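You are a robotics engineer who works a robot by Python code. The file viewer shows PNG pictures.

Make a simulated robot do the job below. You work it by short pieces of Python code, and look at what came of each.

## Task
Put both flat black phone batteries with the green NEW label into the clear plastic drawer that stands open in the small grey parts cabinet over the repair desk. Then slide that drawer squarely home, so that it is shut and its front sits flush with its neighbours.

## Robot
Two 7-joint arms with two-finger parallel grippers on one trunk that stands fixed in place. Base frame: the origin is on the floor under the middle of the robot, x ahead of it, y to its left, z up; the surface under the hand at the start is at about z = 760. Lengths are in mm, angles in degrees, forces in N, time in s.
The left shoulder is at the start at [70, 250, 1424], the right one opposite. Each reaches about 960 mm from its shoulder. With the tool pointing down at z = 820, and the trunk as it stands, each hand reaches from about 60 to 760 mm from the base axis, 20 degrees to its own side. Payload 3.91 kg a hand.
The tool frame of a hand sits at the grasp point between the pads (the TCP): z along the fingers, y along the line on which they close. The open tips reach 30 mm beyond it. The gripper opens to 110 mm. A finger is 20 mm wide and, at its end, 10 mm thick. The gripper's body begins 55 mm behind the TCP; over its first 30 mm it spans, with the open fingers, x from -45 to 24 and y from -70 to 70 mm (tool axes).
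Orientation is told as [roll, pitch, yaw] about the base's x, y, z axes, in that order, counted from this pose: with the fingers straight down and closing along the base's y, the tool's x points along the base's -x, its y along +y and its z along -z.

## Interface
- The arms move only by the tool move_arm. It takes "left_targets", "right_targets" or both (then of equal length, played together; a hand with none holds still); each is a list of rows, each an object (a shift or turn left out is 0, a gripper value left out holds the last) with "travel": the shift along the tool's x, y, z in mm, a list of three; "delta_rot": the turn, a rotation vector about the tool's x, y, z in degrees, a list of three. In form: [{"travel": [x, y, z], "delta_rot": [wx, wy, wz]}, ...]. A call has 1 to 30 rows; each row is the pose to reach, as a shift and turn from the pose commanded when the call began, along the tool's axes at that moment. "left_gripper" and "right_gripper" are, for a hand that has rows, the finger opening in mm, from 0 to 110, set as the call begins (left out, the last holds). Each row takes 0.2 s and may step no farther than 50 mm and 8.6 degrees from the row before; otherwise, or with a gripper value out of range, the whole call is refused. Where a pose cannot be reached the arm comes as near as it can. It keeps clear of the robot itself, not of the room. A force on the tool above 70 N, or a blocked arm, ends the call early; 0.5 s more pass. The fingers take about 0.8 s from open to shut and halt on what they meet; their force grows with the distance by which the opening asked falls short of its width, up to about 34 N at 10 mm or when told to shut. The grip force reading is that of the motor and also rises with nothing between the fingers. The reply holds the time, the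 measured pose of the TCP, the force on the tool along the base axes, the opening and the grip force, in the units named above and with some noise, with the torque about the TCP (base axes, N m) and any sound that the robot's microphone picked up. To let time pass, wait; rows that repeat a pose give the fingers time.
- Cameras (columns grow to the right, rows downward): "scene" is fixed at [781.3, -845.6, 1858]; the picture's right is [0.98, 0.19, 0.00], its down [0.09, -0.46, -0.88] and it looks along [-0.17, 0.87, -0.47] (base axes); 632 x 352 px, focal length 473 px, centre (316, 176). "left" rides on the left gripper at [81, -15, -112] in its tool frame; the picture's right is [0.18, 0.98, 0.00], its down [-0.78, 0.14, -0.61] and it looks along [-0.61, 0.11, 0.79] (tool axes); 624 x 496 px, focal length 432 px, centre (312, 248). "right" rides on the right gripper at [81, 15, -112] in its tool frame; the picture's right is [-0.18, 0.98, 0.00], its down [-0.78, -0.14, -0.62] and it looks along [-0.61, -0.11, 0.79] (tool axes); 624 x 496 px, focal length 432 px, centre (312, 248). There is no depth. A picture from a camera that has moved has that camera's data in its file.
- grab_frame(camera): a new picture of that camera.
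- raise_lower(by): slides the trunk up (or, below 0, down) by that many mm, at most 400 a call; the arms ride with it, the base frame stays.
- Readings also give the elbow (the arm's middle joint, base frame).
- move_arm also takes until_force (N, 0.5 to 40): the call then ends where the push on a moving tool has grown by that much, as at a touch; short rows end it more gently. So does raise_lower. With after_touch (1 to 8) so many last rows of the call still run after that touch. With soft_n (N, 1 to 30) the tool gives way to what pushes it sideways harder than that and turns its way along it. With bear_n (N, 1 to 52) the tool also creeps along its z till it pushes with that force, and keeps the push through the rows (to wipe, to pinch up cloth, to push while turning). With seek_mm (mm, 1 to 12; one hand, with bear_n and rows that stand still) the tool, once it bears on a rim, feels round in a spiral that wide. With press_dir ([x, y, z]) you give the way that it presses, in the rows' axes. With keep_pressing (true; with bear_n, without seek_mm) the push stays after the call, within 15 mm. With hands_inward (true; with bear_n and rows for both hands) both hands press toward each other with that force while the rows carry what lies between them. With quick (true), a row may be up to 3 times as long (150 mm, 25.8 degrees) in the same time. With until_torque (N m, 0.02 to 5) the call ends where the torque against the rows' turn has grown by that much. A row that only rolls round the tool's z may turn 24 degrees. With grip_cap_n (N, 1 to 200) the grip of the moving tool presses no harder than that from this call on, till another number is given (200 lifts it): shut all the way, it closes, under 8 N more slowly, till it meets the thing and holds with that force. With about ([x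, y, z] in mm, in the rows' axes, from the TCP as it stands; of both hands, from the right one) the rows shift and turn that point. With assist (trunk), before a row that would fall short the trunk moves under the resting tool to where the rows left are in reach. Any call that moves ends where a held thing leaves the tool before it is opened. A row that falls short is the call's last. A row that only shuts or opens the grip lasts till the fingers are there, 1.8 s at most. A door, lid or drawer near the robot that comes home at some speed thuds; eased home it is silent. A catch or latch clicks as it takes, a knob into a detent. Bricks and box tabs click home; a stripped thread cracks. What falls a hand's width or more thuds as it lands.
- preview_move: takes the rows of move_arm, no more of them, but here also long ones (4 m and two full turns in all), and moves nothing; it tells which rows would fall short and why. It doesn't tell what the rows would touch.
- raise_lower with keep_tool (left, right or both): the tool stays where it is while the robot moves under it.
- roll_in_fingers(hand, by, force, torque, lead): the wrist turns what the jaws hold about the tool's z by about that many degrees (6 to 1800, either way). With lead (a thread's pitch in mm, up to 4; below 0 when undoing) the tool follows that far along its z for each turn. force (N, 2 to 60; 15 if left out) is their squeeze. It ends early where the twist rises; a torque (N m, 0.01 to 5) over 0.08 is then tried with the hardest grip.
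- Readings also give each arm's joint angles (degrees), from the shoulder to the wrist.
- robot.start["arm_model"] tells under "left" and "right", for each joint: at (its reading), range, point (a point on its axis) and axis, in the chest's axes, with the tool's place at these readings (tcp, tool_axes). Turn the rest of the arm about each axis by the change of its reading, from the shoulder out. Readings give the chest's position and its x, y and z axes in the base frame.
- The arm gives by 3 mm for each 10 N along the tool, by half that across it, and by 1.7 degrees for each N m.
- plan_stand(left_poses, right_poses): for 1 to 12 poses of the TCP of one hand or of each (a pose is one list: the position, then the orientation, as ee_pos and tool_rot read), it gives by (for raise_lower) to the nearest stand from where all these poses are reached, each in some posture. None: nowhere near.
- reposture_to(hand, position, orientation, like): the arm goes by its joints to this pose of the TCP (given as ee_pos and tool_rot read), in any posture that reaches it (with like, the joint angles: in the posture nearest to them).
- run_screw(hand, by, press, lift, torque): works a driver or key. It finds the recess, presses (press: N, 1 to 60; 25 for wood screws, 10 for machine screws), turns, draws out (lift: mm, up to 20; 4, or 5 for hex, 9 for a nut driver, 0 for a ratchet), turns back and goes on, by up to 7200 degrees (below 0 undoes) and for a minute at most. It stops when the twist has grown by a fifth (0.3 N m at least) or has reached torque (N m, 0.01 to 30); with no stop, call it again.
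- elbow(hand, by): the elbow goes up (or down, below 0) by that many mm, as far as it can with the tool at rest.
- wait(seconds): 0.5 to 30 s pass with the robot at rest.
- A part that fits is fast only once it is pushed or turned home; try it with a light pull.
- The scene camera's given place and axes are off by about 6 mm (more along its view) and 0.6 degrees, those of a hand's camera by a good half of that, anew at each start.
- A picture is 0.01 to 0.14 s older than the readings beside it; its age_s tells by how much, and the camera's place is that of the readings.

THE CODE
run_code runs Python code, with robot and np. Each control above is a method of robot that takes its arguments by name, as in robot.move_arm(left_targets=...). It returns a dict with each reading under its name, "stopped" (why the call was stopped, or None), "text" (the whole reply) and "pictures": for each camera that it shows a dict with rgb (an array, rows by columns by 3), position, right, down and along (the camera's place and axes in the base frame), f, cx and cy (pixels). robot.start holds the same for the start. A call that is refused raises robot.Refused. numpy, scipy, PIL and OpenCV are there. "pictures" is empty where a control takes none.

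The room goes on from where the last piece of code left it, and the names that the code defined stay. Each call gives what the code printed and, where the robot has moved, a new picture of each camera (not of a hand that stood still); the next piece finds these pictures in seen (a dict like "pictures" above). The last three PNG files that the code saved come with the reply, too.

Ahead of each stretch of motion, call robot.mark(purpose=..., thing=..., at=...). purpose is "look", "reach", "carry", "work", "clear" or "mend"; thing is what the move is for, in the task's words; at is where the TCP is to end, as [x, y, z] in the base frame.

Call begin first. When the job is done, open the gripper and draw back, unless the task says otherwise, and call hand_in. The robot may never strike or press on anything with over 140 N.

Request:
begin()

```text
The code runs in /workdir/runs/start0.
time: 0.0
left_ee_pos: [450.0, 535.2, 1575.8]
left_tool_rot: [-0.1, 0.0, -0.2]
left_contact_force: [-0.3, -0.5, -1.4]
left_moment: [0.0, -0.02, -0.03]
left_grip_width: 109.9
left_gripper_force: 0.1
left_joint angles: [118.0, -10.3, 70.8, 88.3, 61.0, 112.5, 91.3]
left_elbow: [420.7, 197.3, 1613.0]
right_ee_pos: [423.7, -27.1, 1499.9]
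right_tool_rot: [-0.1, 0.1, 0.0]
right_contact_force: [-0.3, 0.3, 0.2]
right_moment: [0.0, 0.0, -0.01]
right_grip_width: 109.8
right_gripper_force: 0.0
right_joint angles: [109.3, 20.6, -68.6, 106.9, -63.1, 110.0, -85.4]
right_elbow: [427.0, -374.0, 1556.5]
trunk travel left (down, up): [-859.0, 81.0]
chest position: [5.6, 0.5, 1423.8]
chest axes: [[1.0, -0.0002, -0.0039], [0.0002, 1.0, -0.0005], [0.0039, 0.0005, 1.0]]
at 0 s; pictures: scene, right, left
```

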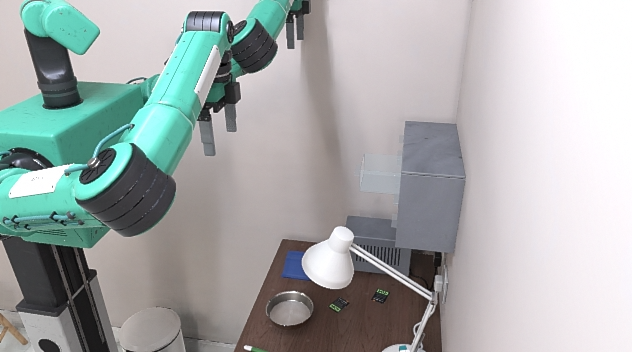

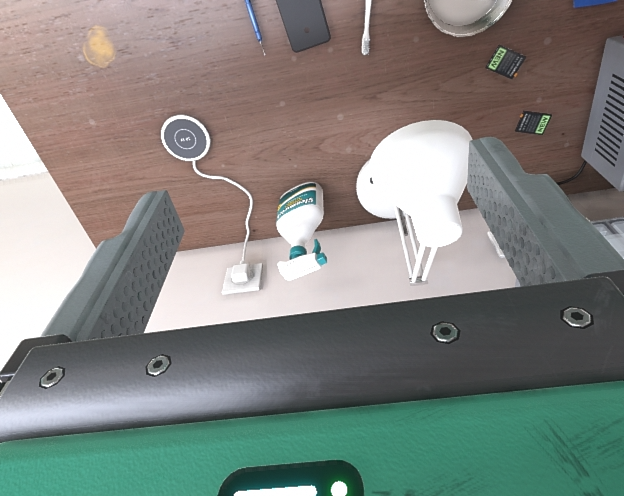

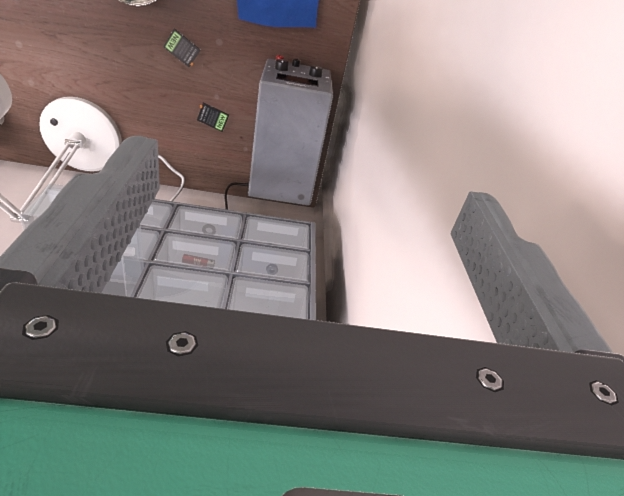

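```python
from PIL import Image
import cv2
S=robot.start
print(S.keys())
for k,p in S['pictures'].items():
    print(k,{a:b for a,b in p.items() if a!='rgb'})
print(S['arm_model'])
def save(p,name,box=None,sc=3):
    im=Image.fromarray(p['rgb'])
    if box: im=im.crop(box)
    im=im.resize((int(im.width*sc),int(im.height*sc)),Image.BICUBIC)
    im.save(name)
P0=S['pictures']
save(P0['scene'],'s.png',(230,100,490,352),5)
save(P0['left'],'l.png',(0,0,380,330),4)
save(P0['right'],'r.png',(330,0,624,300),4)
```

```text
dict_keys(['stopped', 'text', 'time', 'left_ee_pos', 'left_tool_rot', 'left_contact_force', 'left_moment', 'left_grip_width', 'left_gripper_force', 'left_joint angles', 'left_elbow', 'right_ee_pos', 'right_tool_rot', 'right_contact_force', 'right_moment', 'right_grip_width', 'right_gripper_force', 'right_joint angles', 'right_elbow', 'trunk travel left (down, up)', 'chest position', 'chest axes', 'pictures', 'arm_model'])
scene {'position': array([ 781.3, -845.6, 1858. ]), 'right': array([0.9813, 0.1924, 0.    ]), 'down': array([ 0.09  , -0.4593, -0.8837]), 'along': array([-0.17  ,  0.8672, -0.468 ]), 'f': 473.1, 'cx': 316.0, 'cy': 176.0, 'age_s': 0.038}
right {'position': array([ 343.1,  -14.4, 1611.8]), 'right': array([1.786e-01, 9.840e-01, 8.000e-04]), 'down': array([ 0.7751, -0.1412,  0.6159]), 'along': array([ 0.6061, -0.1094, -0.7878]), 'f': 431.7, 'cx': 312.0, 'cy': 248.0, 'age_s': 0.027}
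left {'position': array([ 367.6,  520.1, 1687.2]), 'right': array([-1.784e-01,  9.840e-01,  8.000e-04]), 'down': array([0.7757, 0.1402, 0.6153]), 'along': array([ 0.6053,  0.1103, -0.7882]), 'f': 431.7, 'cx': 312.0, 'cy': 248.0, 'age_s': 0.046}
{'left': {'at': [117.97, -10.27, 70.76, 88.26, 61.04, 112.52, 91.3], 'range': [[-66.0, 170.0], [-23.0, 147.0], [-147.0, 147.0], [2.0, 144.0], [-164.0, 164.0], [-115.0, 115.0], [-172.0, 172.0]], 'point': [[64.4, 173.7, 0.7], [64.4, 249.3, 0.7], [168.5, 227.9, 56.5], [411.1, 196.5, 194.0], [430.7, 301.6, 248.6], [435.5, 533.8, 345.3], [435.9, 533.9, 290.3]], 'axis': [[0.0, -1.0, -0.0005], [-0.4725, -0.0004, 0.8814], [-0.8672, 0.1786, -0.4648], [-0.4979, -0.3247, 0.8042], [-0.019, -0.923, -0.3844], [-0.9997, 0.0236, -0.0073], [-0.0073, -0.0013, 1.0]], 'slides': [False, False, False, False, False, False, False], 'tcp': [436.9, 534.1, 155.3], 'tool_axes': [[-1.0, 0.0009, -0.0073], [0.0009, 1.0, 0.0013], [0.0073, 0.0013, -1.0]]}, 'right': {'at': [109.34, 20.58, -68.64, 106.93, -63.14, 109.97, -85.38], 'range': [[-66.0, 170.0], [-23.0, 147.0], [-147.0, 147.0], [2.0, 144.0], [-164.0, 164.0], [-115.0, 115.0], [-172.0, 172.0]], 'point': [[64.4, -175.1, 0.5], [64.4, -250.7, 0.5], [170.3, -292.9, 38.1], [421.0, -373.9, 134.8], [429.7, -264.7, 184.0], [409.9, -29.1, 270.1], [410.4, -29.0, 215.1]], 'axis': [[0.0, -1.0, -0.0005], [0.3348, 0.0005, -0.9423], [0.8822, -0.3516, 0.3133], [-0.4324, -0.3413, 0.8346], [-0.0784, 0.9363, 0.3423], [-0.9967, -0.0806, -0.008], [0.0079, 0.0015, -1.0]], 'slides': [False, False, False, False, False, False, False], 'tcp': [411.4, -28.8, 80.1], 'tool_axes': [[-1.0, 0.0, -0.0079], [0.0, 1.0, 0.0015], [0.0079, 0.0015, -1.0]]}}
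at 0 s; pictures: s.png, l.png, r.png
```

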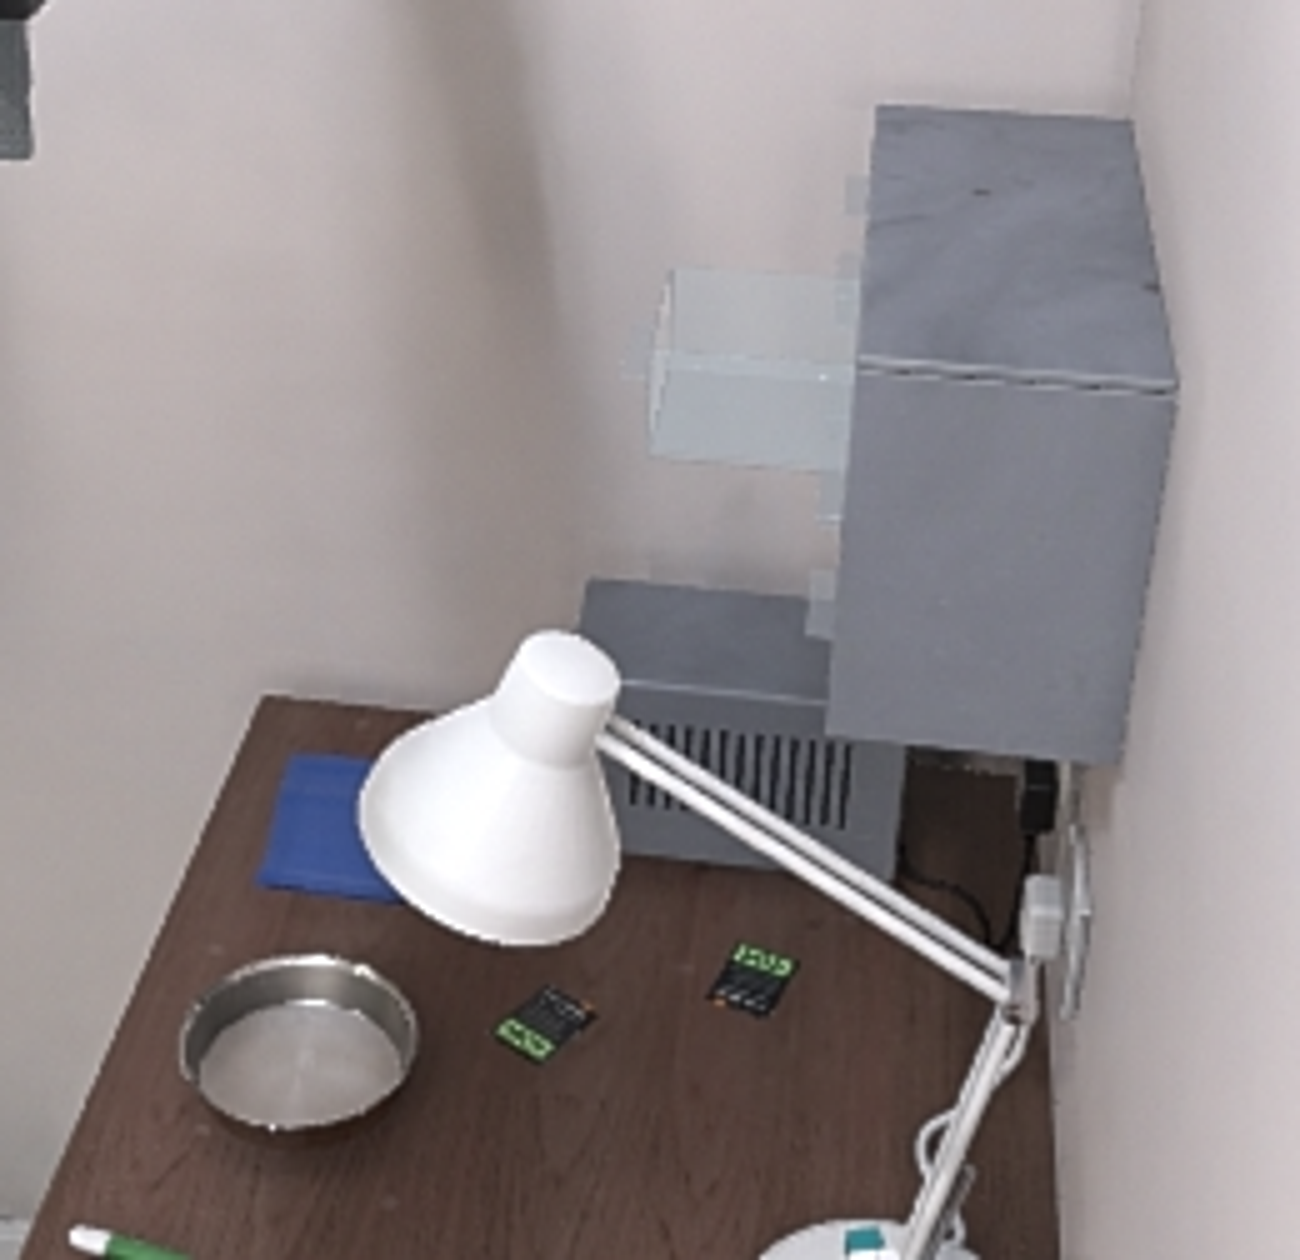

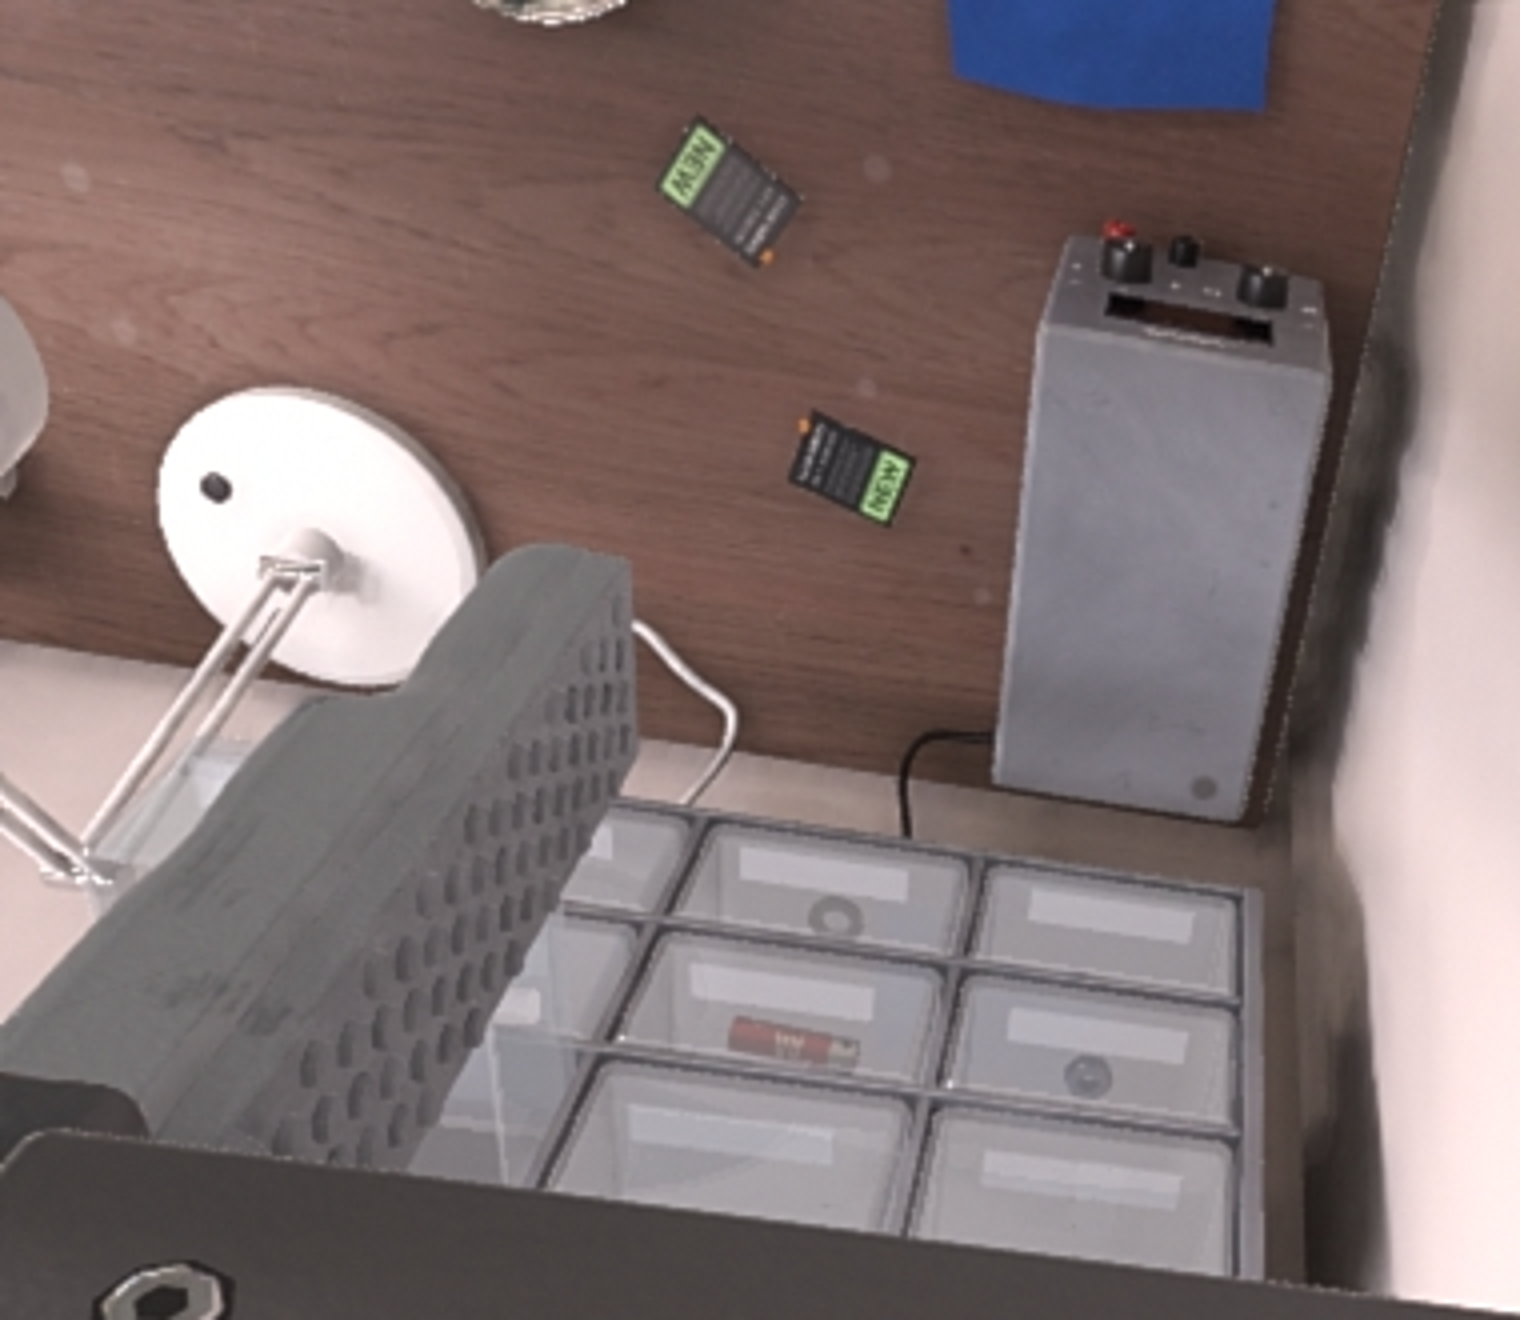

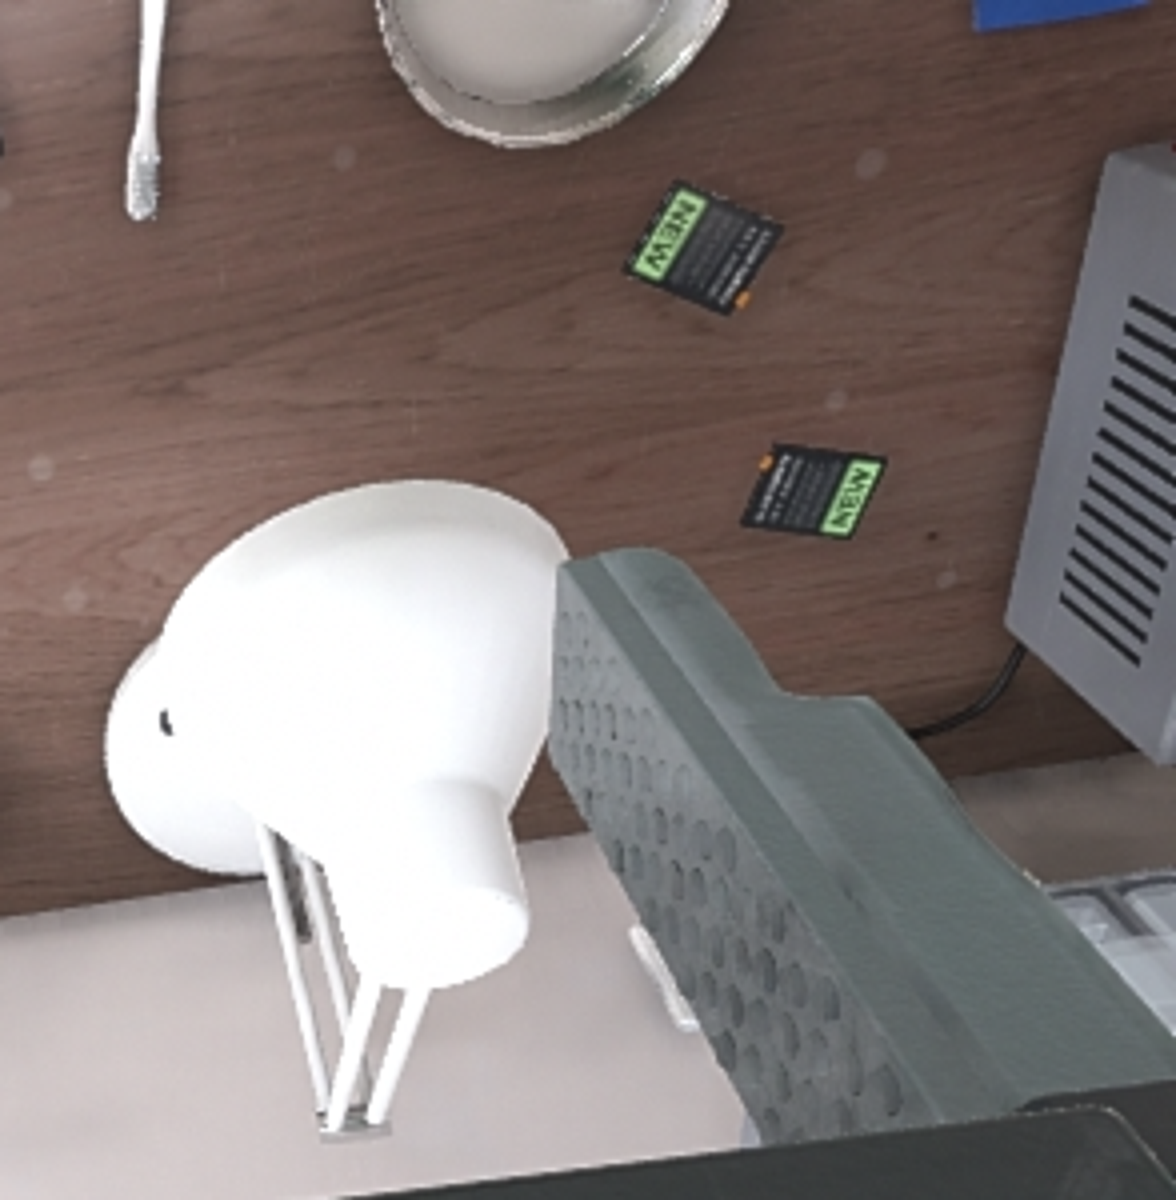

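```python
np.set_printoptions(precision=1,suppress=True)
def ray(p,uv):
    d=p['along']+p['right']*(uv[0]-p['cx'])/p['f']+p['down']*(uv[1]-p['cy'])/p['f']
    return np.array(p['position'],float),d/np.linalg.norm(d)
def onplane(p,uv,ax,val):
    o,d=ray(p,uv); return o+d*(val-o[ax])/d[ax]
def tri(*obs):
    A=np.zeros((3,3));b=np.zeros(3);R=[]
    for p,uv in obs:
        o,d=ray(p,uv);M=np.eye(3)-np.outer(d,d);A+=M;b+=M@o;R.append((o,M))
    x=np.linalg.solve(A,b)
    return x,np.array([np.linalg.norm(M@(x-o)) for o,M in R])
def proj(p,X):
    d=np.array(X,float)-p['position'];z=d@p['along']
    return np.array([p['cx']+p['f']*(d@p['right'])/z,p['cy']+p['f']*(d@p['down'])/z]).T
s=lambda u,v:(P0['scene'],(230+u/5,100+v/5))
l=lambda u,v:(P0['left'],(u/4,v/4))
r=lambda u,v:(P0['right'],(330+u/4,v/4))
pts={'A1':[l(700,117),r(678,180),s(493,1037)],'A2':[l(655,186),r(622,272),s(540,1063)],'A3':[l(756,268),r(729,316),s(597,1012)],'A4':[l(803,200),r(785,227),s(548,985)],
'B1':[l(815,410),r(775,443),s(708,997)],'B2':[l(788,482),r(741,526),s(768,1017)],'B3':[l(890,527),r(851,541),s(800,960)],'B4':[l(917,456),r(888,456),s(740,940)],
'spot':[l(966,550),r(932,536)],'spot2':[l(877,167),r(870,162)],'spot3':[l(866,388),r(836,400)],
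'cloth':[l(955,75),r(976,30)],
'lampbtn':[l(216,487),r(166,720)],
'lampelbow':[l(85,875),r(355,1125),s(1018,1000)],
'psu_back_top':[l(995,785),r(1165,765)],
'psu_front_bot':[l(1068,238),r(1108,155)],
'lampcap':[r(455,940),s(568,665)],
}
for k,o in pts.items():
    print(k,*tri(*o), tri(*o[:2])[0], [onplane(*q,2,762) for q in o])
```

```text
A1 [595.7 290.9 764.9] [2.7 3.2 5. ] [595.  289.8 759.4] [array([593.7, 290.5, 762. ]), array([594.9, 288.9, 762. ]), array([598.7, 298.5, 762. ])]
A2 [630.4 268.5 769. ] [3.  4.4 5. ] [631.4 267.1 759.4] [array([629.5, 268. , 762. ]), array([631.7, 266.3, 762. ]), array([632.2, 281.3, 762. ])]
A3 [659.9 318.8 771.1] [2.6 4.2 5.2] [660.7 317.8 762.5] [array([660.2, 317.8, 762. ]), array([661.6, 318. , 762. ]), array([661.9, 334.4, 762. ])]
A4 [624.2 341.1 768.2] [2.9 4.  5.3] [624.4 340.2 760.1] [array([623. , 340.7, 762. ]), array([624.7, 339.5, 762. ]), array([626.5, 353.5, 762. ])]
B1 [729.2 349.5 767.8] [2.8 4.7 5.8] [730.8 348.6 758.1] [array([728.6, 349.4, 762. ]), array([729.7, 347. , 762. ]), array([732.3, 362.6, 762. ])]
B2 [770.  336.3 770.2] [2.  4.6 5. ] [772.4 335.5 760.5] [array([771.7, 335.8, 762. ]), array([771.7, 334.9, 762. ]), array([772.7, 351.4, 762. ])]
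B3 [787.  392.7 771.3] [3.2 4.7 5.6] [789.6 392.3 761.1] [array([787.9, 392.6, 762. ]), array([790.4, 392. , 762. ]), array([790.2, 410.5, 762. ])]
B4 [744.9 405.1 770.2] [3.7 5.  6.8] [746.4 404.6 760.1] [array([744.3, 405. , 762. ]), array([746.8, 403.7, 762. ]), array([748.8, 422.7, 762. ])]
spot [796.8 435.2 757.5] [0.6 0.6] [796.8 435.2 757.5] [array([794. , 435.7, 762. ]), array([795.1, 432.9, 762. ])]
spot2 [602.9 375.7 758.3] [0.9 0.9] [602.9 375.7 758.3] [array([601. , 376.4, 762. ]), array([602.7, 374.1, 762. ])]
spot3 [713.5 375.4 759. ] [0.5 0.5] [713.5 375.4 759. ] [array([711.9, 375.9, 762. ]), array([712.7, 374. , 762. ])]
cloth [554.3 411.2 762.3] [1.2 1.2] [554.3 411.2 762.3] [array([553.2, 411.3, 762. ]), array([555.6, 411.4, 762. ])]
lampbtn [824.4  31.4 774.8] [0.1 0.1] [824.4  31.4 774.8] [array([830.9,  24.6, 762. ]), array([831.7,  32.2, 762. ])]
lampelbow [ 893.7   81.7 1039.4] [1.  1.4 2.3] [ 893.4   81.  1038.2] [array([1117.3, -106. ,  762. ]), array([1158.2,  126.9,  762. ]), array([934.1, 399.3, 762. ])]
psu_back_top [846.9 475.  919.9] [0. 0.] [846.9 475.  919.9] [array([945.5, 465.7, 762. ]), array([961.9, 586.6, 762. ])]
psu_front_bot [615.  473.7 772.4] [0.5 0.5] [615.  473.7 772.4] [array([617.2, 473.3, 762. ]), array([618.9, 479.8, 762. ])]
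lampcap [ 665.    84.7 1207.1] [1.7 1.7] [ 665.    84.7 1207.1] [array([1014.9,  191.3,  762. ]), array([586.9, 724.7, 762. ])]
at 0 s; pictures: none, as the robot has not moved
```

```python
from scipy.spatial.transform import Rotation as Rot
from scipy.optimize import least_squares
def adj(p,v):
    q=dict(p);R=Rot.from_rotvec(np.radians(v[3:])).as_matrix()
    q['position']=p['position']+v[:3]
    for k in('right','down','along'):q[k]=R@p[k]
    return q
ks=[k for k in pts if len(pts[k])==3]
def res(v):
    q=adj(P0['scene'],v);o=[]
    for k in ks:
        X=tri(*pts[k][:2])[0]
        o+=list((proj(q,X)-pts[k][2][1])/1.0)
    return np.r_[o,v[:3]/6,v[3:]/0.6]
sol=least_squares(res,np.zeros(6));print(sol.x,sol.fun)
SC=adj(P0['scene'],sol.x)
s=lambda u,v:(SC,(230+u/5,100+v/5))
for q in [l(0,640),l(900,775),l(1255,825),l(1440,10),r(0,915),r(585,835),s(260,695),s(22,1255),s(1060,1250)]:
    print('desk',onplane(*q,2,758))
for x in (790,800,810,820,830):
    print(x,'cab',[onplane(*q,0,x) for q in [l(1260,888),l(620,797),s(826,733),s(858,362),s(876,106)]])
save(P0['scene'],'s.png',(345,110,475,260),9)
save(P0['right'],'r.png',(560,180,624,290),10)
```

```text
[-0.8  2.   3.5 -0.5 -0.1  0.2] [-0.6 -1.   0.   0.4 -0.1  0.1 -0.2 -0.2  0.   0.5  0.5  0.5  0.4  0.7
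 -0.2  0.7  0.1 -1.5 -0.1  0.3  0.6 -0.8 -0.2  0.3]
desk [ 953.2 -119.7  758. ]
desk [951.3 406.7 758. ]
desk [948.1 630.5 758. ]
desk [485.5 634.4 758. ]
desk [949.5 -79.4 758. ]
desk [954.1 266.8 758. ]
desk [353.3 619.3 758. ]
desk [358.9  59.9 758. ]
desk [951.6 181.9 758. ]
790 cab [array([ 790. ,  602.5, 1061.8]), array([ 790. ,  329.1, 1065.1]), array([790. , 354.1, 980.6]), array([790. , 812.3, 999.5]), array([ 790. , 2742.8,  454.4])]
800 cab [array([ 800. ,  604.4, 1046.9]), array([ 800. ,  324.6, 1050.4]), array([ 800. , 1618. ,   51.1]), array([ 800. , 2559.7,   89.9]), array([  800. ,  6527.4, -1030.4])]
810 cab [array([ 810. ,  606.4, 1032.1]), array([ 810. ,  320.1, 1035.7]), array([ 810. , 2881.9, -878.4]), array([ 810. , 4307. , -819.7]), array([  810. , 10311.9, -2515.1])]
820 cab [array([ 820. ,  608.3, 1017.3]), array([ 820. ,  315.6, 1020.9]), array([  820. ,  4145.8, -1808. ]), array([  820. ,  6054.4, -1729.2]), array([  820. , 14096.4, -3999.9])]
830 cab [array([ 830. ,  610.3, 1002.5]), array([ 830. ,  311. , 1006.2]), array([  830. ,  5409.6, -2737.5]), array([  830. ,  7801.8, -2638.8]), array([  830. , 17880.9, -5484.7])]
at 0 s; pictures: s.png, r.png
```

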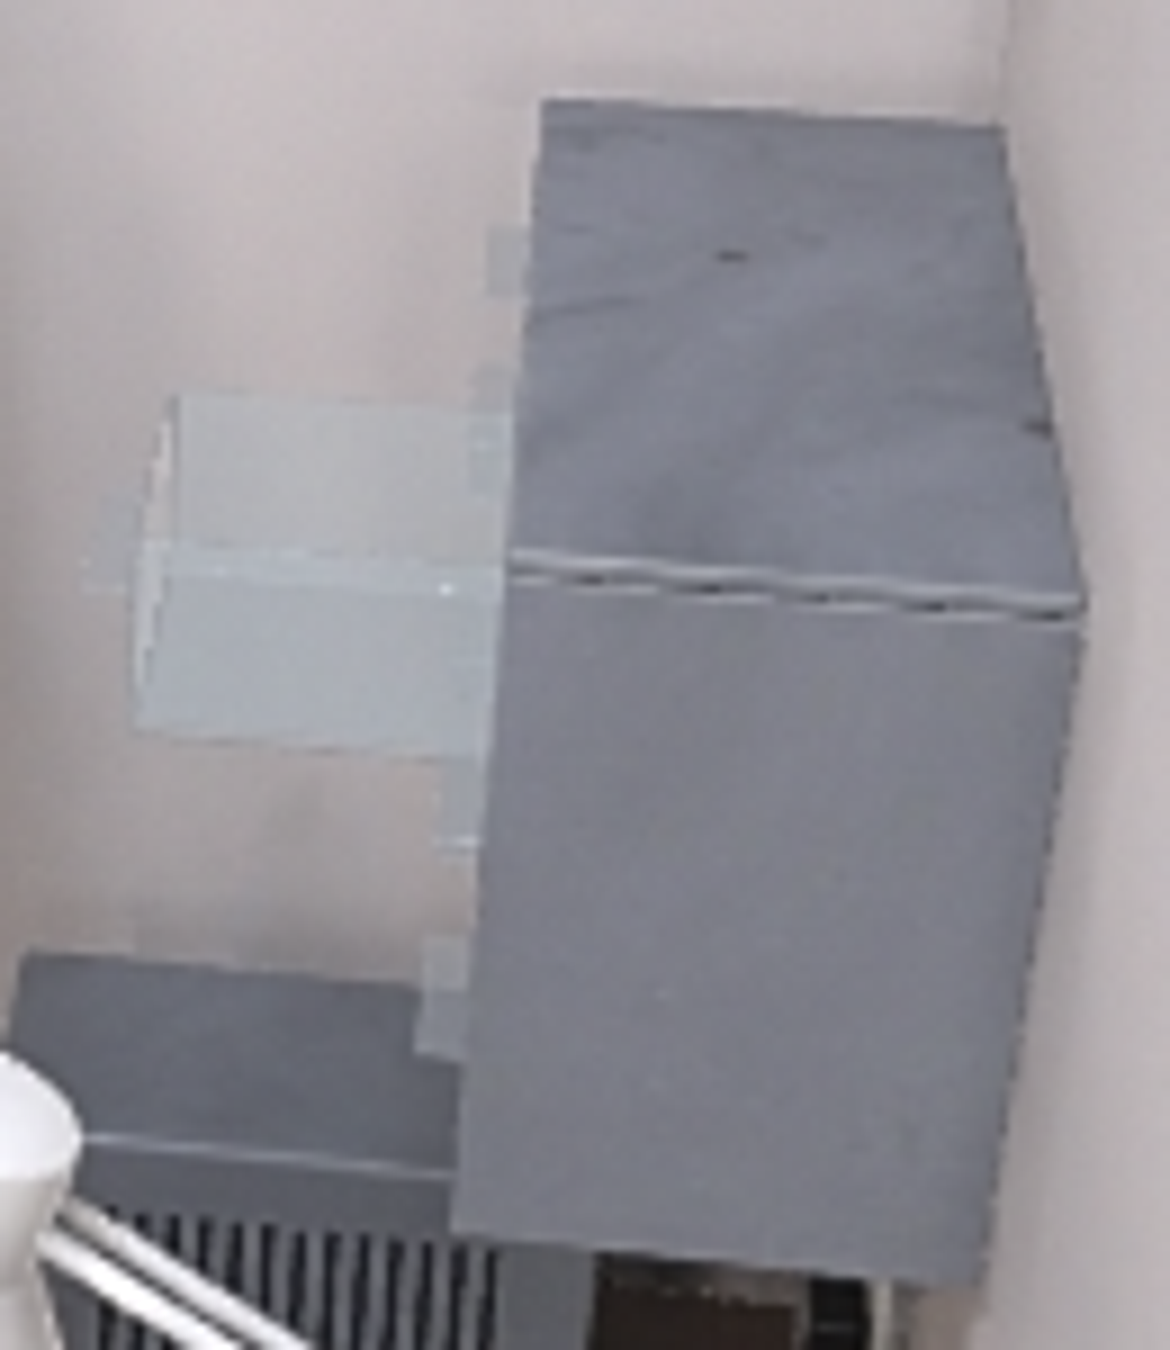

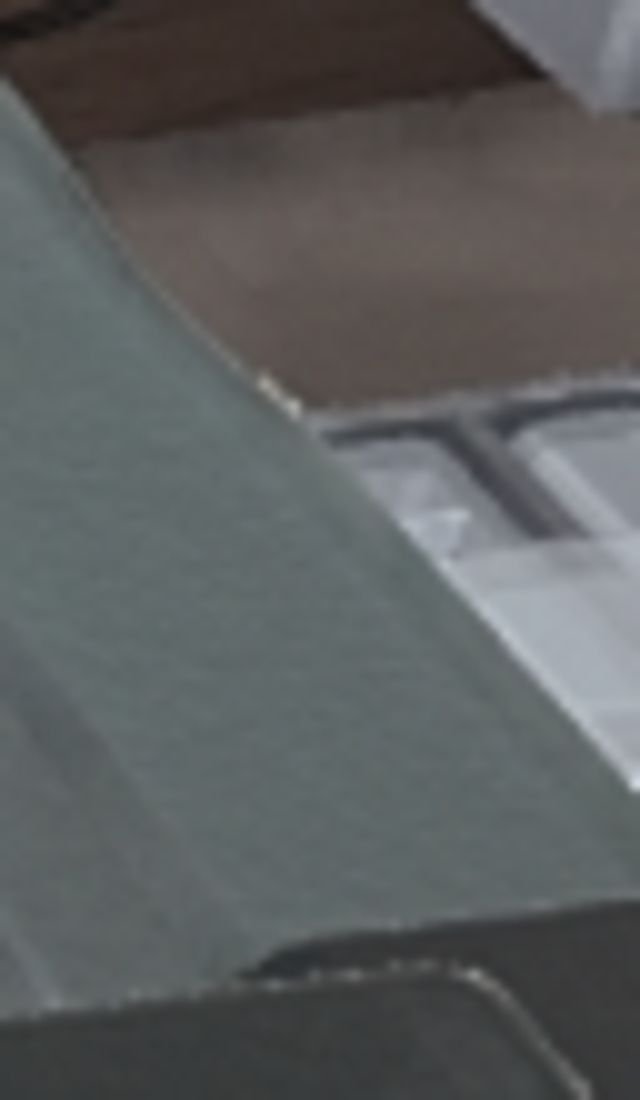

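```python
s2=lambda u,v:(SC,(345+u/9,110+v/9))
r2=lambda u,v:(P0['right'],(560+u/10,180+v/10))
print(tri(l(703,812),r2(468,402)))
for q in [l(703,812),l(980,852),l(1250,888),l(650,920),l(955,963),l(585,1050),l(922,1097),l(540,1188),l(492,1035),l(500,1185)]:
    print(onplane(*q,0,790))
for y in (235,245,255):
    print(y,[onplane(*q,1,y) for q in [s2(450,1232),s2(508,552),s2(1087,595),s2(980,1287)]])
print('far top',[onplane(*q,1,602) for q in [s2(542,100),s2(1003,127)]])
print('drawer near', [onplane(*q,1,253) for q in [s2(135,730),s2(485,760),s2(143,540),s2(505,560)]])
print('drawer far', [onplane(*q,1,362) for q in [s2(175,393),s2(515,412),s2(175,572),s2(500,597)]])
print('handle',[onplane(*q,1,275) for q in [s2(85,590),s2(440,850),s2(417,1052)]])
print('lamp',[onplane(*q,1,85) for q in [s(360,805),s(618,860),s(520,945),s(555,630),s(620,680),s(600,735)]])
print('lamp',[onplane(*q,2,1080) for q in [r(160,650),r(430,480),r(570,560),r(550,740)]], onplane(*l(50,400),2,1080))
print('psu',[onplane(*q,2,920) for q in [l(1042,322),l(1330,372),l(1245,820),l(995,785)]])
print('dish',[onplane(*q,2,795) for q in [s(180,1050),s(420,1030),s(320,955),s(280,1132)]])
```

```text
(array([ 791.2,  363.4, 1065.3]), array([0., 0.]))
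[ 790.   363.8 1067.1]
[ 790.   480.3 1066.1]
[ 790.   598.  1062.9]
[ 790.   362.8 1145.4]
[ 790.   480.1 1145.3]
[ 790.   361.5 1223.8]
[ 790.   478.9 1224.9]
[ 790.   367.3 1291.1]
[ 790.   329.5 1222.4]
[ 790.   355.2 1292. ]
235 [array([ 788.6,  235. , 1067.2]), array([ 786.1,  235. , 1303. ]), array([ 942.7,  235. , 1305.9]), array([ 946.1,  235. , 1069.9])]
245 [array([ 788.7,  245. , 1059.8]), array([ 786.1,  245. , 1297.8]), array([ 944.2,  245. , 1300.8]), array([ 947.6,  245. , 1062.6])]
255 [array([ 788.7,  255. , 1052.4]), array([ 786.2,  255. , 1292.7]), array([ 945.7,  255. , 1295.6]), array([ 949.1,  255. , 1055.3])]
far top [array([ 784.4,  602. , 1294.7]), array([ 943.2,  602. , 1297. ])]
drawer near [array([ 682.5,  253. , 1223.1]), array([ 785.4,  253. , 1224.6]), array([ 682. ,  253. , 1286.8]), array([ 785.5,  253. , 1291. ])]
drawer far [array([ 679.8,  362. , 1282.5]), array([ 784.7,  362. , 1285.9]), array([ 682.9,  362. , 1219.3]), array([ 785.6,  362. , 1221.1])]
handle [array([ 663.5,  275. , 1256.7]), array([ 774.7,  275. , 1178.9]), array([ 773.4,  275. , 1104.8])]
lamp [array([ 559.6,   85. , 1099.7]), array([ 692. ,   85. , 1085.7]), array([ 643.4,   85. , 1021.5]), array([ 656.6,   85. , 1220. ]), array([ 688.7,   85. , 1195.4]), array([ 680.2,   85. , 1161.5])]
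lamp [array([ 621.7,   15.3, 1080. ]), array([ 577.8,  105.4, 1080. ]), array([ 613.4,  150.4, 1080. ]), array([ 680.9,  146.6, 1080. ])] [ 648.9  143.3 1080. ]
psu [array([610.8, 474.2, 920. ]), array([609.6, 601.2, 920. ]), array([844.8, 605.6, 920. ]), array([846.8, 475. , 920. ])]
dish [array([414.6, 200.1, 795. ]), array([557.5, 246.3, 795. ]), array([479.8, 300.4, 795. ]), array([492.5, 146.8, 795. ])]
at 0 s; pictures: none, as the robot has not moved
```

```python
save(P0['scene'],'s.png',(130,0,330,170),7)
def pose(p,yaw,pitch=0): return list(p)+[0,pitch,yaw]
for ps in ([pose((628,304,789),59)],[pose((760,370,789),73)],[pose((732,305,1255),0),pose((732,305,1345),0)],
   [pose((628,304,789),59),pose((760,370,789),73),pose((732,305,1255),0),pose((732,305,1345),0),pose((600,305,1345),0)]):
    o=robot.plan_stand(left_poses=ps);print(o)
print(S['left_joint angles'])
```

```text
{'stopped': None, 'text': 'by: -200.0', 'by': -200.0, 'pictures': {}}
{'stopped': None, 'text': 'by: -400.0', 'by': -400.0, 'pictures': {}}
{'stopped': None, 'text': 'by: 0.0', 'by': 0.0, 'pictures': {}}
{'stopped': None, 'text': 'by: None', 'by': None, 'pictures': {}}
[118.0, -10.3, 70.8, 88.3, 61.0, 112.5, 91.3]
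at 0 s; pictures: scene, s.png
```

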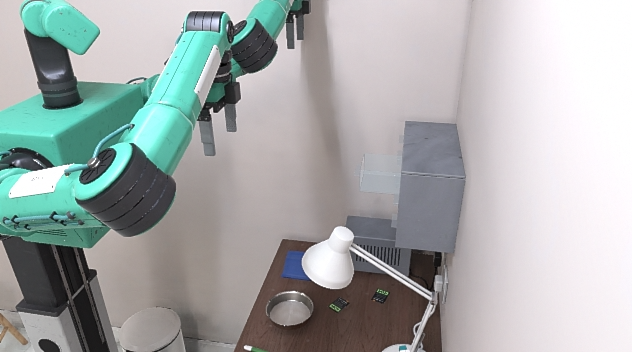

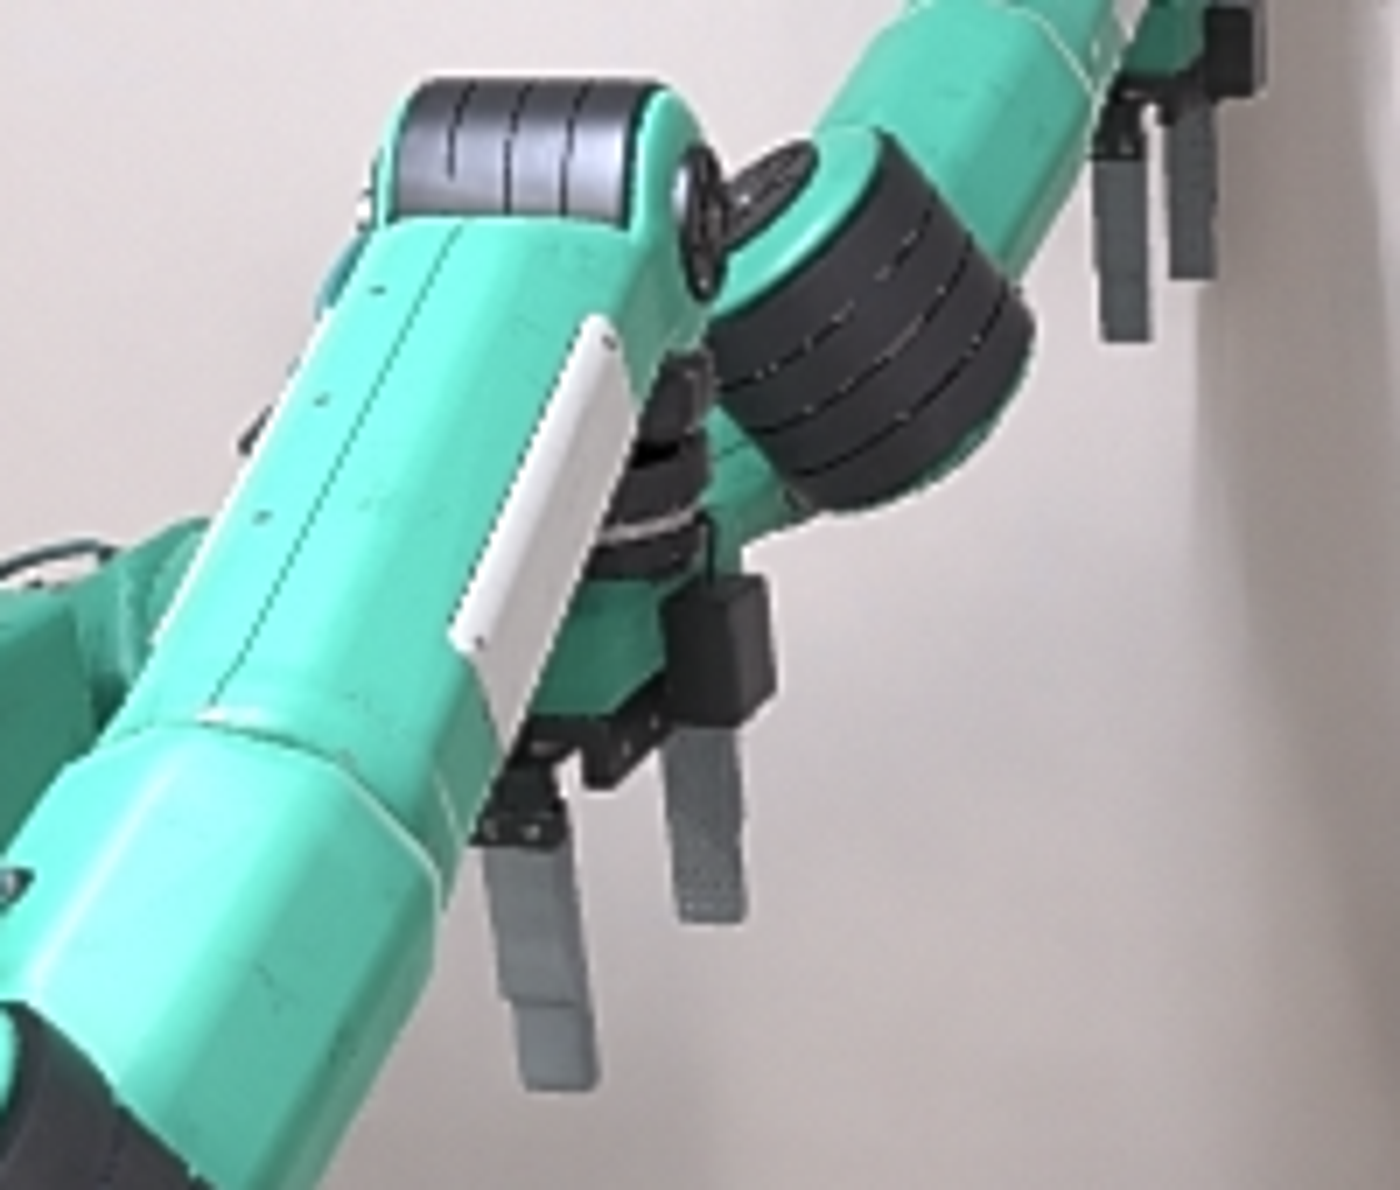

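```python
AM=S['arm_model']['left']
q0=np.array(AM['at']);rng=np.array(AM['range']);PT=np.array(AM['point']);AX=np.array(AM['axis']);AX/=np.linalg.norm(AX,axis=1)[:,None]
CH=np.array(S['chest position']);CA=np.array(S['chest axes']).T
T0=np.array(AM['tool_axes']).T
def fk(q,dz=0):
    R=np.eye(3);t=np.zeros(3);P=[]
    for i in range(7):
        P.append(R@PT[i]+t)
        Ri=Rot.from_rotvec(AX[i]*np.radians(q[i]-q0[i])).as_matrix()
        t=t+R@(PT[i]-Ri@PT[i]);R=R@Ri
    P.append(R@np.array(AM['tcp'])+t)
    return (CA@np.array(P).T).T+CH+[0,0,dz],CA@R@T0
BASE=np.diag([-1.,1,-1])
def RM(rpy): return Rot.from_euler('xyz',rpy,degrees=True).as_matrix()@BASE
def RPY(R): return Rot.from_matrix(R@BASE).as_euler('xyz',degrees=True)
P,R=fk(q0);print(P,RPY(R))
print(np.linalg.norm(P[3]-P[1]),np.linalg.norm(P[5]-P[3]))
for e in (2,10,20,30,45,60):
    q=q0.copy();q[3]=e;P,_=fk(q);print(e,np.linalg.norm(P[5]-P[1]))
def ik(p,R,dz,qi,w=0.02):
    def f(q):
        P,Rq=fk(q,dz)
        return np.r_[P[7]-p,5*np.degrees(Rot.from_matrix(Rq@R.T).as_rotvec()),w*(q-qi)]
    so=least_squares(f,np.clip(qi,rng[:,0]+1.01,rng[:,1]-1.01),bounds=(rng[:,0]+1,rng[:,1]-1))
    return so.x,np.linalg.norm(so.fun[:6])
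for dz in (0,-100,-150,-200,-250,-300,-400):
    print('dz',dz)
    for p,y in (((628,304,789),59),((760,370,789),73),((732,305,1255),0),((732,305,1345),0),((600,305,1345),0)):
        q,e=ik(np.array(p),RM([0,0,y]),dz,q0)
        print('  ',p,q,round(e,1),fk(q,dz)[0][3])
```

```text
[[  70.   174.2 1424.2]
 [  70.1  249.8 1424.1]
 [ 174.4  228.4 1479.5]
 [ 417.5  197.  1616.1]
 [ 437.3  302.1 1670.6]
 [ 442.6  534.4 1767.1]
 [ 442.7  534.5 1712.1]
 [ 443.2  534.6 1577.1]] [ 0.  -0.2 -0.1]
400.4446663593175 370.4846109487004
2 770.469894190381
10 770.4547157903469
20 765.1669683581431
30 754.0648437089645
45 726.7074406212542
60 686.9396553338258
dz 0
   (628, 304, 789) [ 74.2 -12.  146.   63.7  91.   28.6 171. ] 49.3 [ 444.2  177.8 1301. ]
   (760, 370, 789) [ 72.3  -3.5 146.   51.4 100.2  26.1 171. ] 133.2 [ 446.   236.4 1287.1]
   (732, 305, 1255) [ 73.8 -22.   54.6  66.9 116.6 109.4 144.5] 0.0 [ 435.3  115.  1330.4]
   (732, 305, 1345) [ 83.9 -22.   58.4  64.3 109.1 113.3 143.3] 0.0 [ 446.2  115.7 1394.4]
   (600, 305, 1345) [ 85.2 -22.   65.5  78.8  98.7 114.  125.7] 95.9 [ 447.   116.8 1400.6]
dz -100
   (628, 304, 789) [ 85.5 -17.2 143.3  77.1  90.   34.9 171. ] 38.8 [ 453.2  143.  1277.6]
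   (760, 370, 789) [ 83.7  -5.8 146.   63.5  95.9  30.2 171. ] 120.8 [ 464.8  220.3 1263.9]
   (732, 305, 1255) [ 85.2 -22.   59.2  63.7 108.  113.5 143.2] 0.0 [ 446.8  115.8 1303. ]
   (732, 305, 1345) [101.9 -22.   77.3  56.6  90.  110.3 144.1] 0.0 [ 439.1  118.  1406.4]
   (600, 305, 1345) [108.4 -22.   86.   70.2  76.6 114.  129.3] 87.0 [ 428.5  118.4 1445.1]
dz -150
   (628, 304, 789) [ 90.2 -20.3 140.7  82.8  90.   39.2 171. ] 37.0 [ 449.6  123.  1260.2]
   (760, 370, 789) [ 89.3  -6.8 146.   68.8  93.6  32.  171. ] 118.6 [ 468.3  213.4 1253. ]
   (732, 305, 1255) [ 93.  -22.   65.7  60.4 100.7 113.3 143.3] 0.0 [ 446.7  116.8 1301.8]
   (732, 305, 1345) [110.  -19.7  86.2  50.5  81.7 109.9 147.2] 0.0 [ 429.8  133.6 1406.2]
   (600, 305, 1345) [147.1 -22.  141.5  85.4  36.4  80.4 146.4] 0.0 [ 287.4  111.5 1580.7]
dz -200
   (628, 304, 789) [ 95.7 -22.  140.1  87.7  88.1  42.1 171. ] 37.1 [ 445.3  111.8 1246.5]
   (760, 370, 789) [ 94.9  -7.7 146.   73.7  91.3  33.6 171. ] 118.6 [ 467.8  207.4 1241.7]
   (732, 305, 1255) [106.1 -22.   84.8  55.6  83.7 107.6 144.8] 0.0 [ 433.   118.4 1330.8]
   (732, 305, 1345) [114.  -15.8  86.6  41.9  81.3 113.6 151.3] 0.0 [ 426.2  160.3 1383.8]
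   (600, 305, 1345) [147.7 -22.  137.8  79.7  36.5  87.7 146.8] 0.0 [ 283.5  112.4 1533.9]
dz -250
   (628, 304, 789) [102.4 -22.  141.8  92.   84.2  43.2 171. ] 39.7 [ 440.1  111.4 1239.3]
   (760, 370, 789) [ 99.7  -9.3 144.2  77.9  90.   36.6 171. ] 120.8 [ 463.7  196.5 1224.9]
   (732, 305, 1255) [110.7 -19.   86.2  49.   81.6 110.7 147.9] 0.0 [ 429.2  138.2 1311.6]
   (732, 305, 1345) [121.4  -9.3 101.8  28.7  69.  114.  159.4] 0.0 [ 411.8  204.5 1377.9]
   (600, 305, 1345) [146.8 -22.  132.   72.9  38.3  95.8 146.6] 0.0 [ 287.2  113.7 1481.9]
dz -300
   (628, 304, 789) [108.7 -22.  142.7  95.6  80.7  44.8 171. ] 44.5 [ 430.7  111.1 1229.2]
   (760, 370, 789) [103.1 -12.2 139.6  81.3  90.   42.  171. ] 124.7 [ 456.9  177.9 1198.3]
   (732, 305, 1255) [115.2 -14.8  87.9  39.8  80.3 114.  152.5] 0.0 [ 424.3  167.  1291.4]
   (732, 305, 1345) [127.8   0.1 146.   14.6  29.3 114.  170.9] 10.8 [ 396.4  261.9 1355.9]
   (600, 305, 1345) [143.6 -22.  121.9  64.5  43.5 105.6 145.3] 0.0 [ 302.5  115.7 1421.4]
dz -400
   (628, 304, 789) [ 63.1 -22.   56.7  90.  118.1 114.  171. ] 103.3 [411.2 115.4 863.2]
   (760, 370, 789) [106.9 -18.4 127.2  85.7  90.   56.1 171. ] 135.7 [ 441.6  138.9 1124.4]
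   (732, 305, 1255) [128.5   0.1 146.   14.8  29.2 114.  170.9] 15.6 [ 393.4  261.4 1260.1]
   (732, 305, 1345) [134.3  -0.3 146.   14.9  28.7 114.  170.8] 61.7 [ 368.   259.  1291.6]
   (600, 305, 1345) [150.4  -7.  146.   41.4  23.6 114.  162.4] 3.7 [ 281.2  212.4 1362.3]
at 0 s; pictures: none, as the robot has not moved
```

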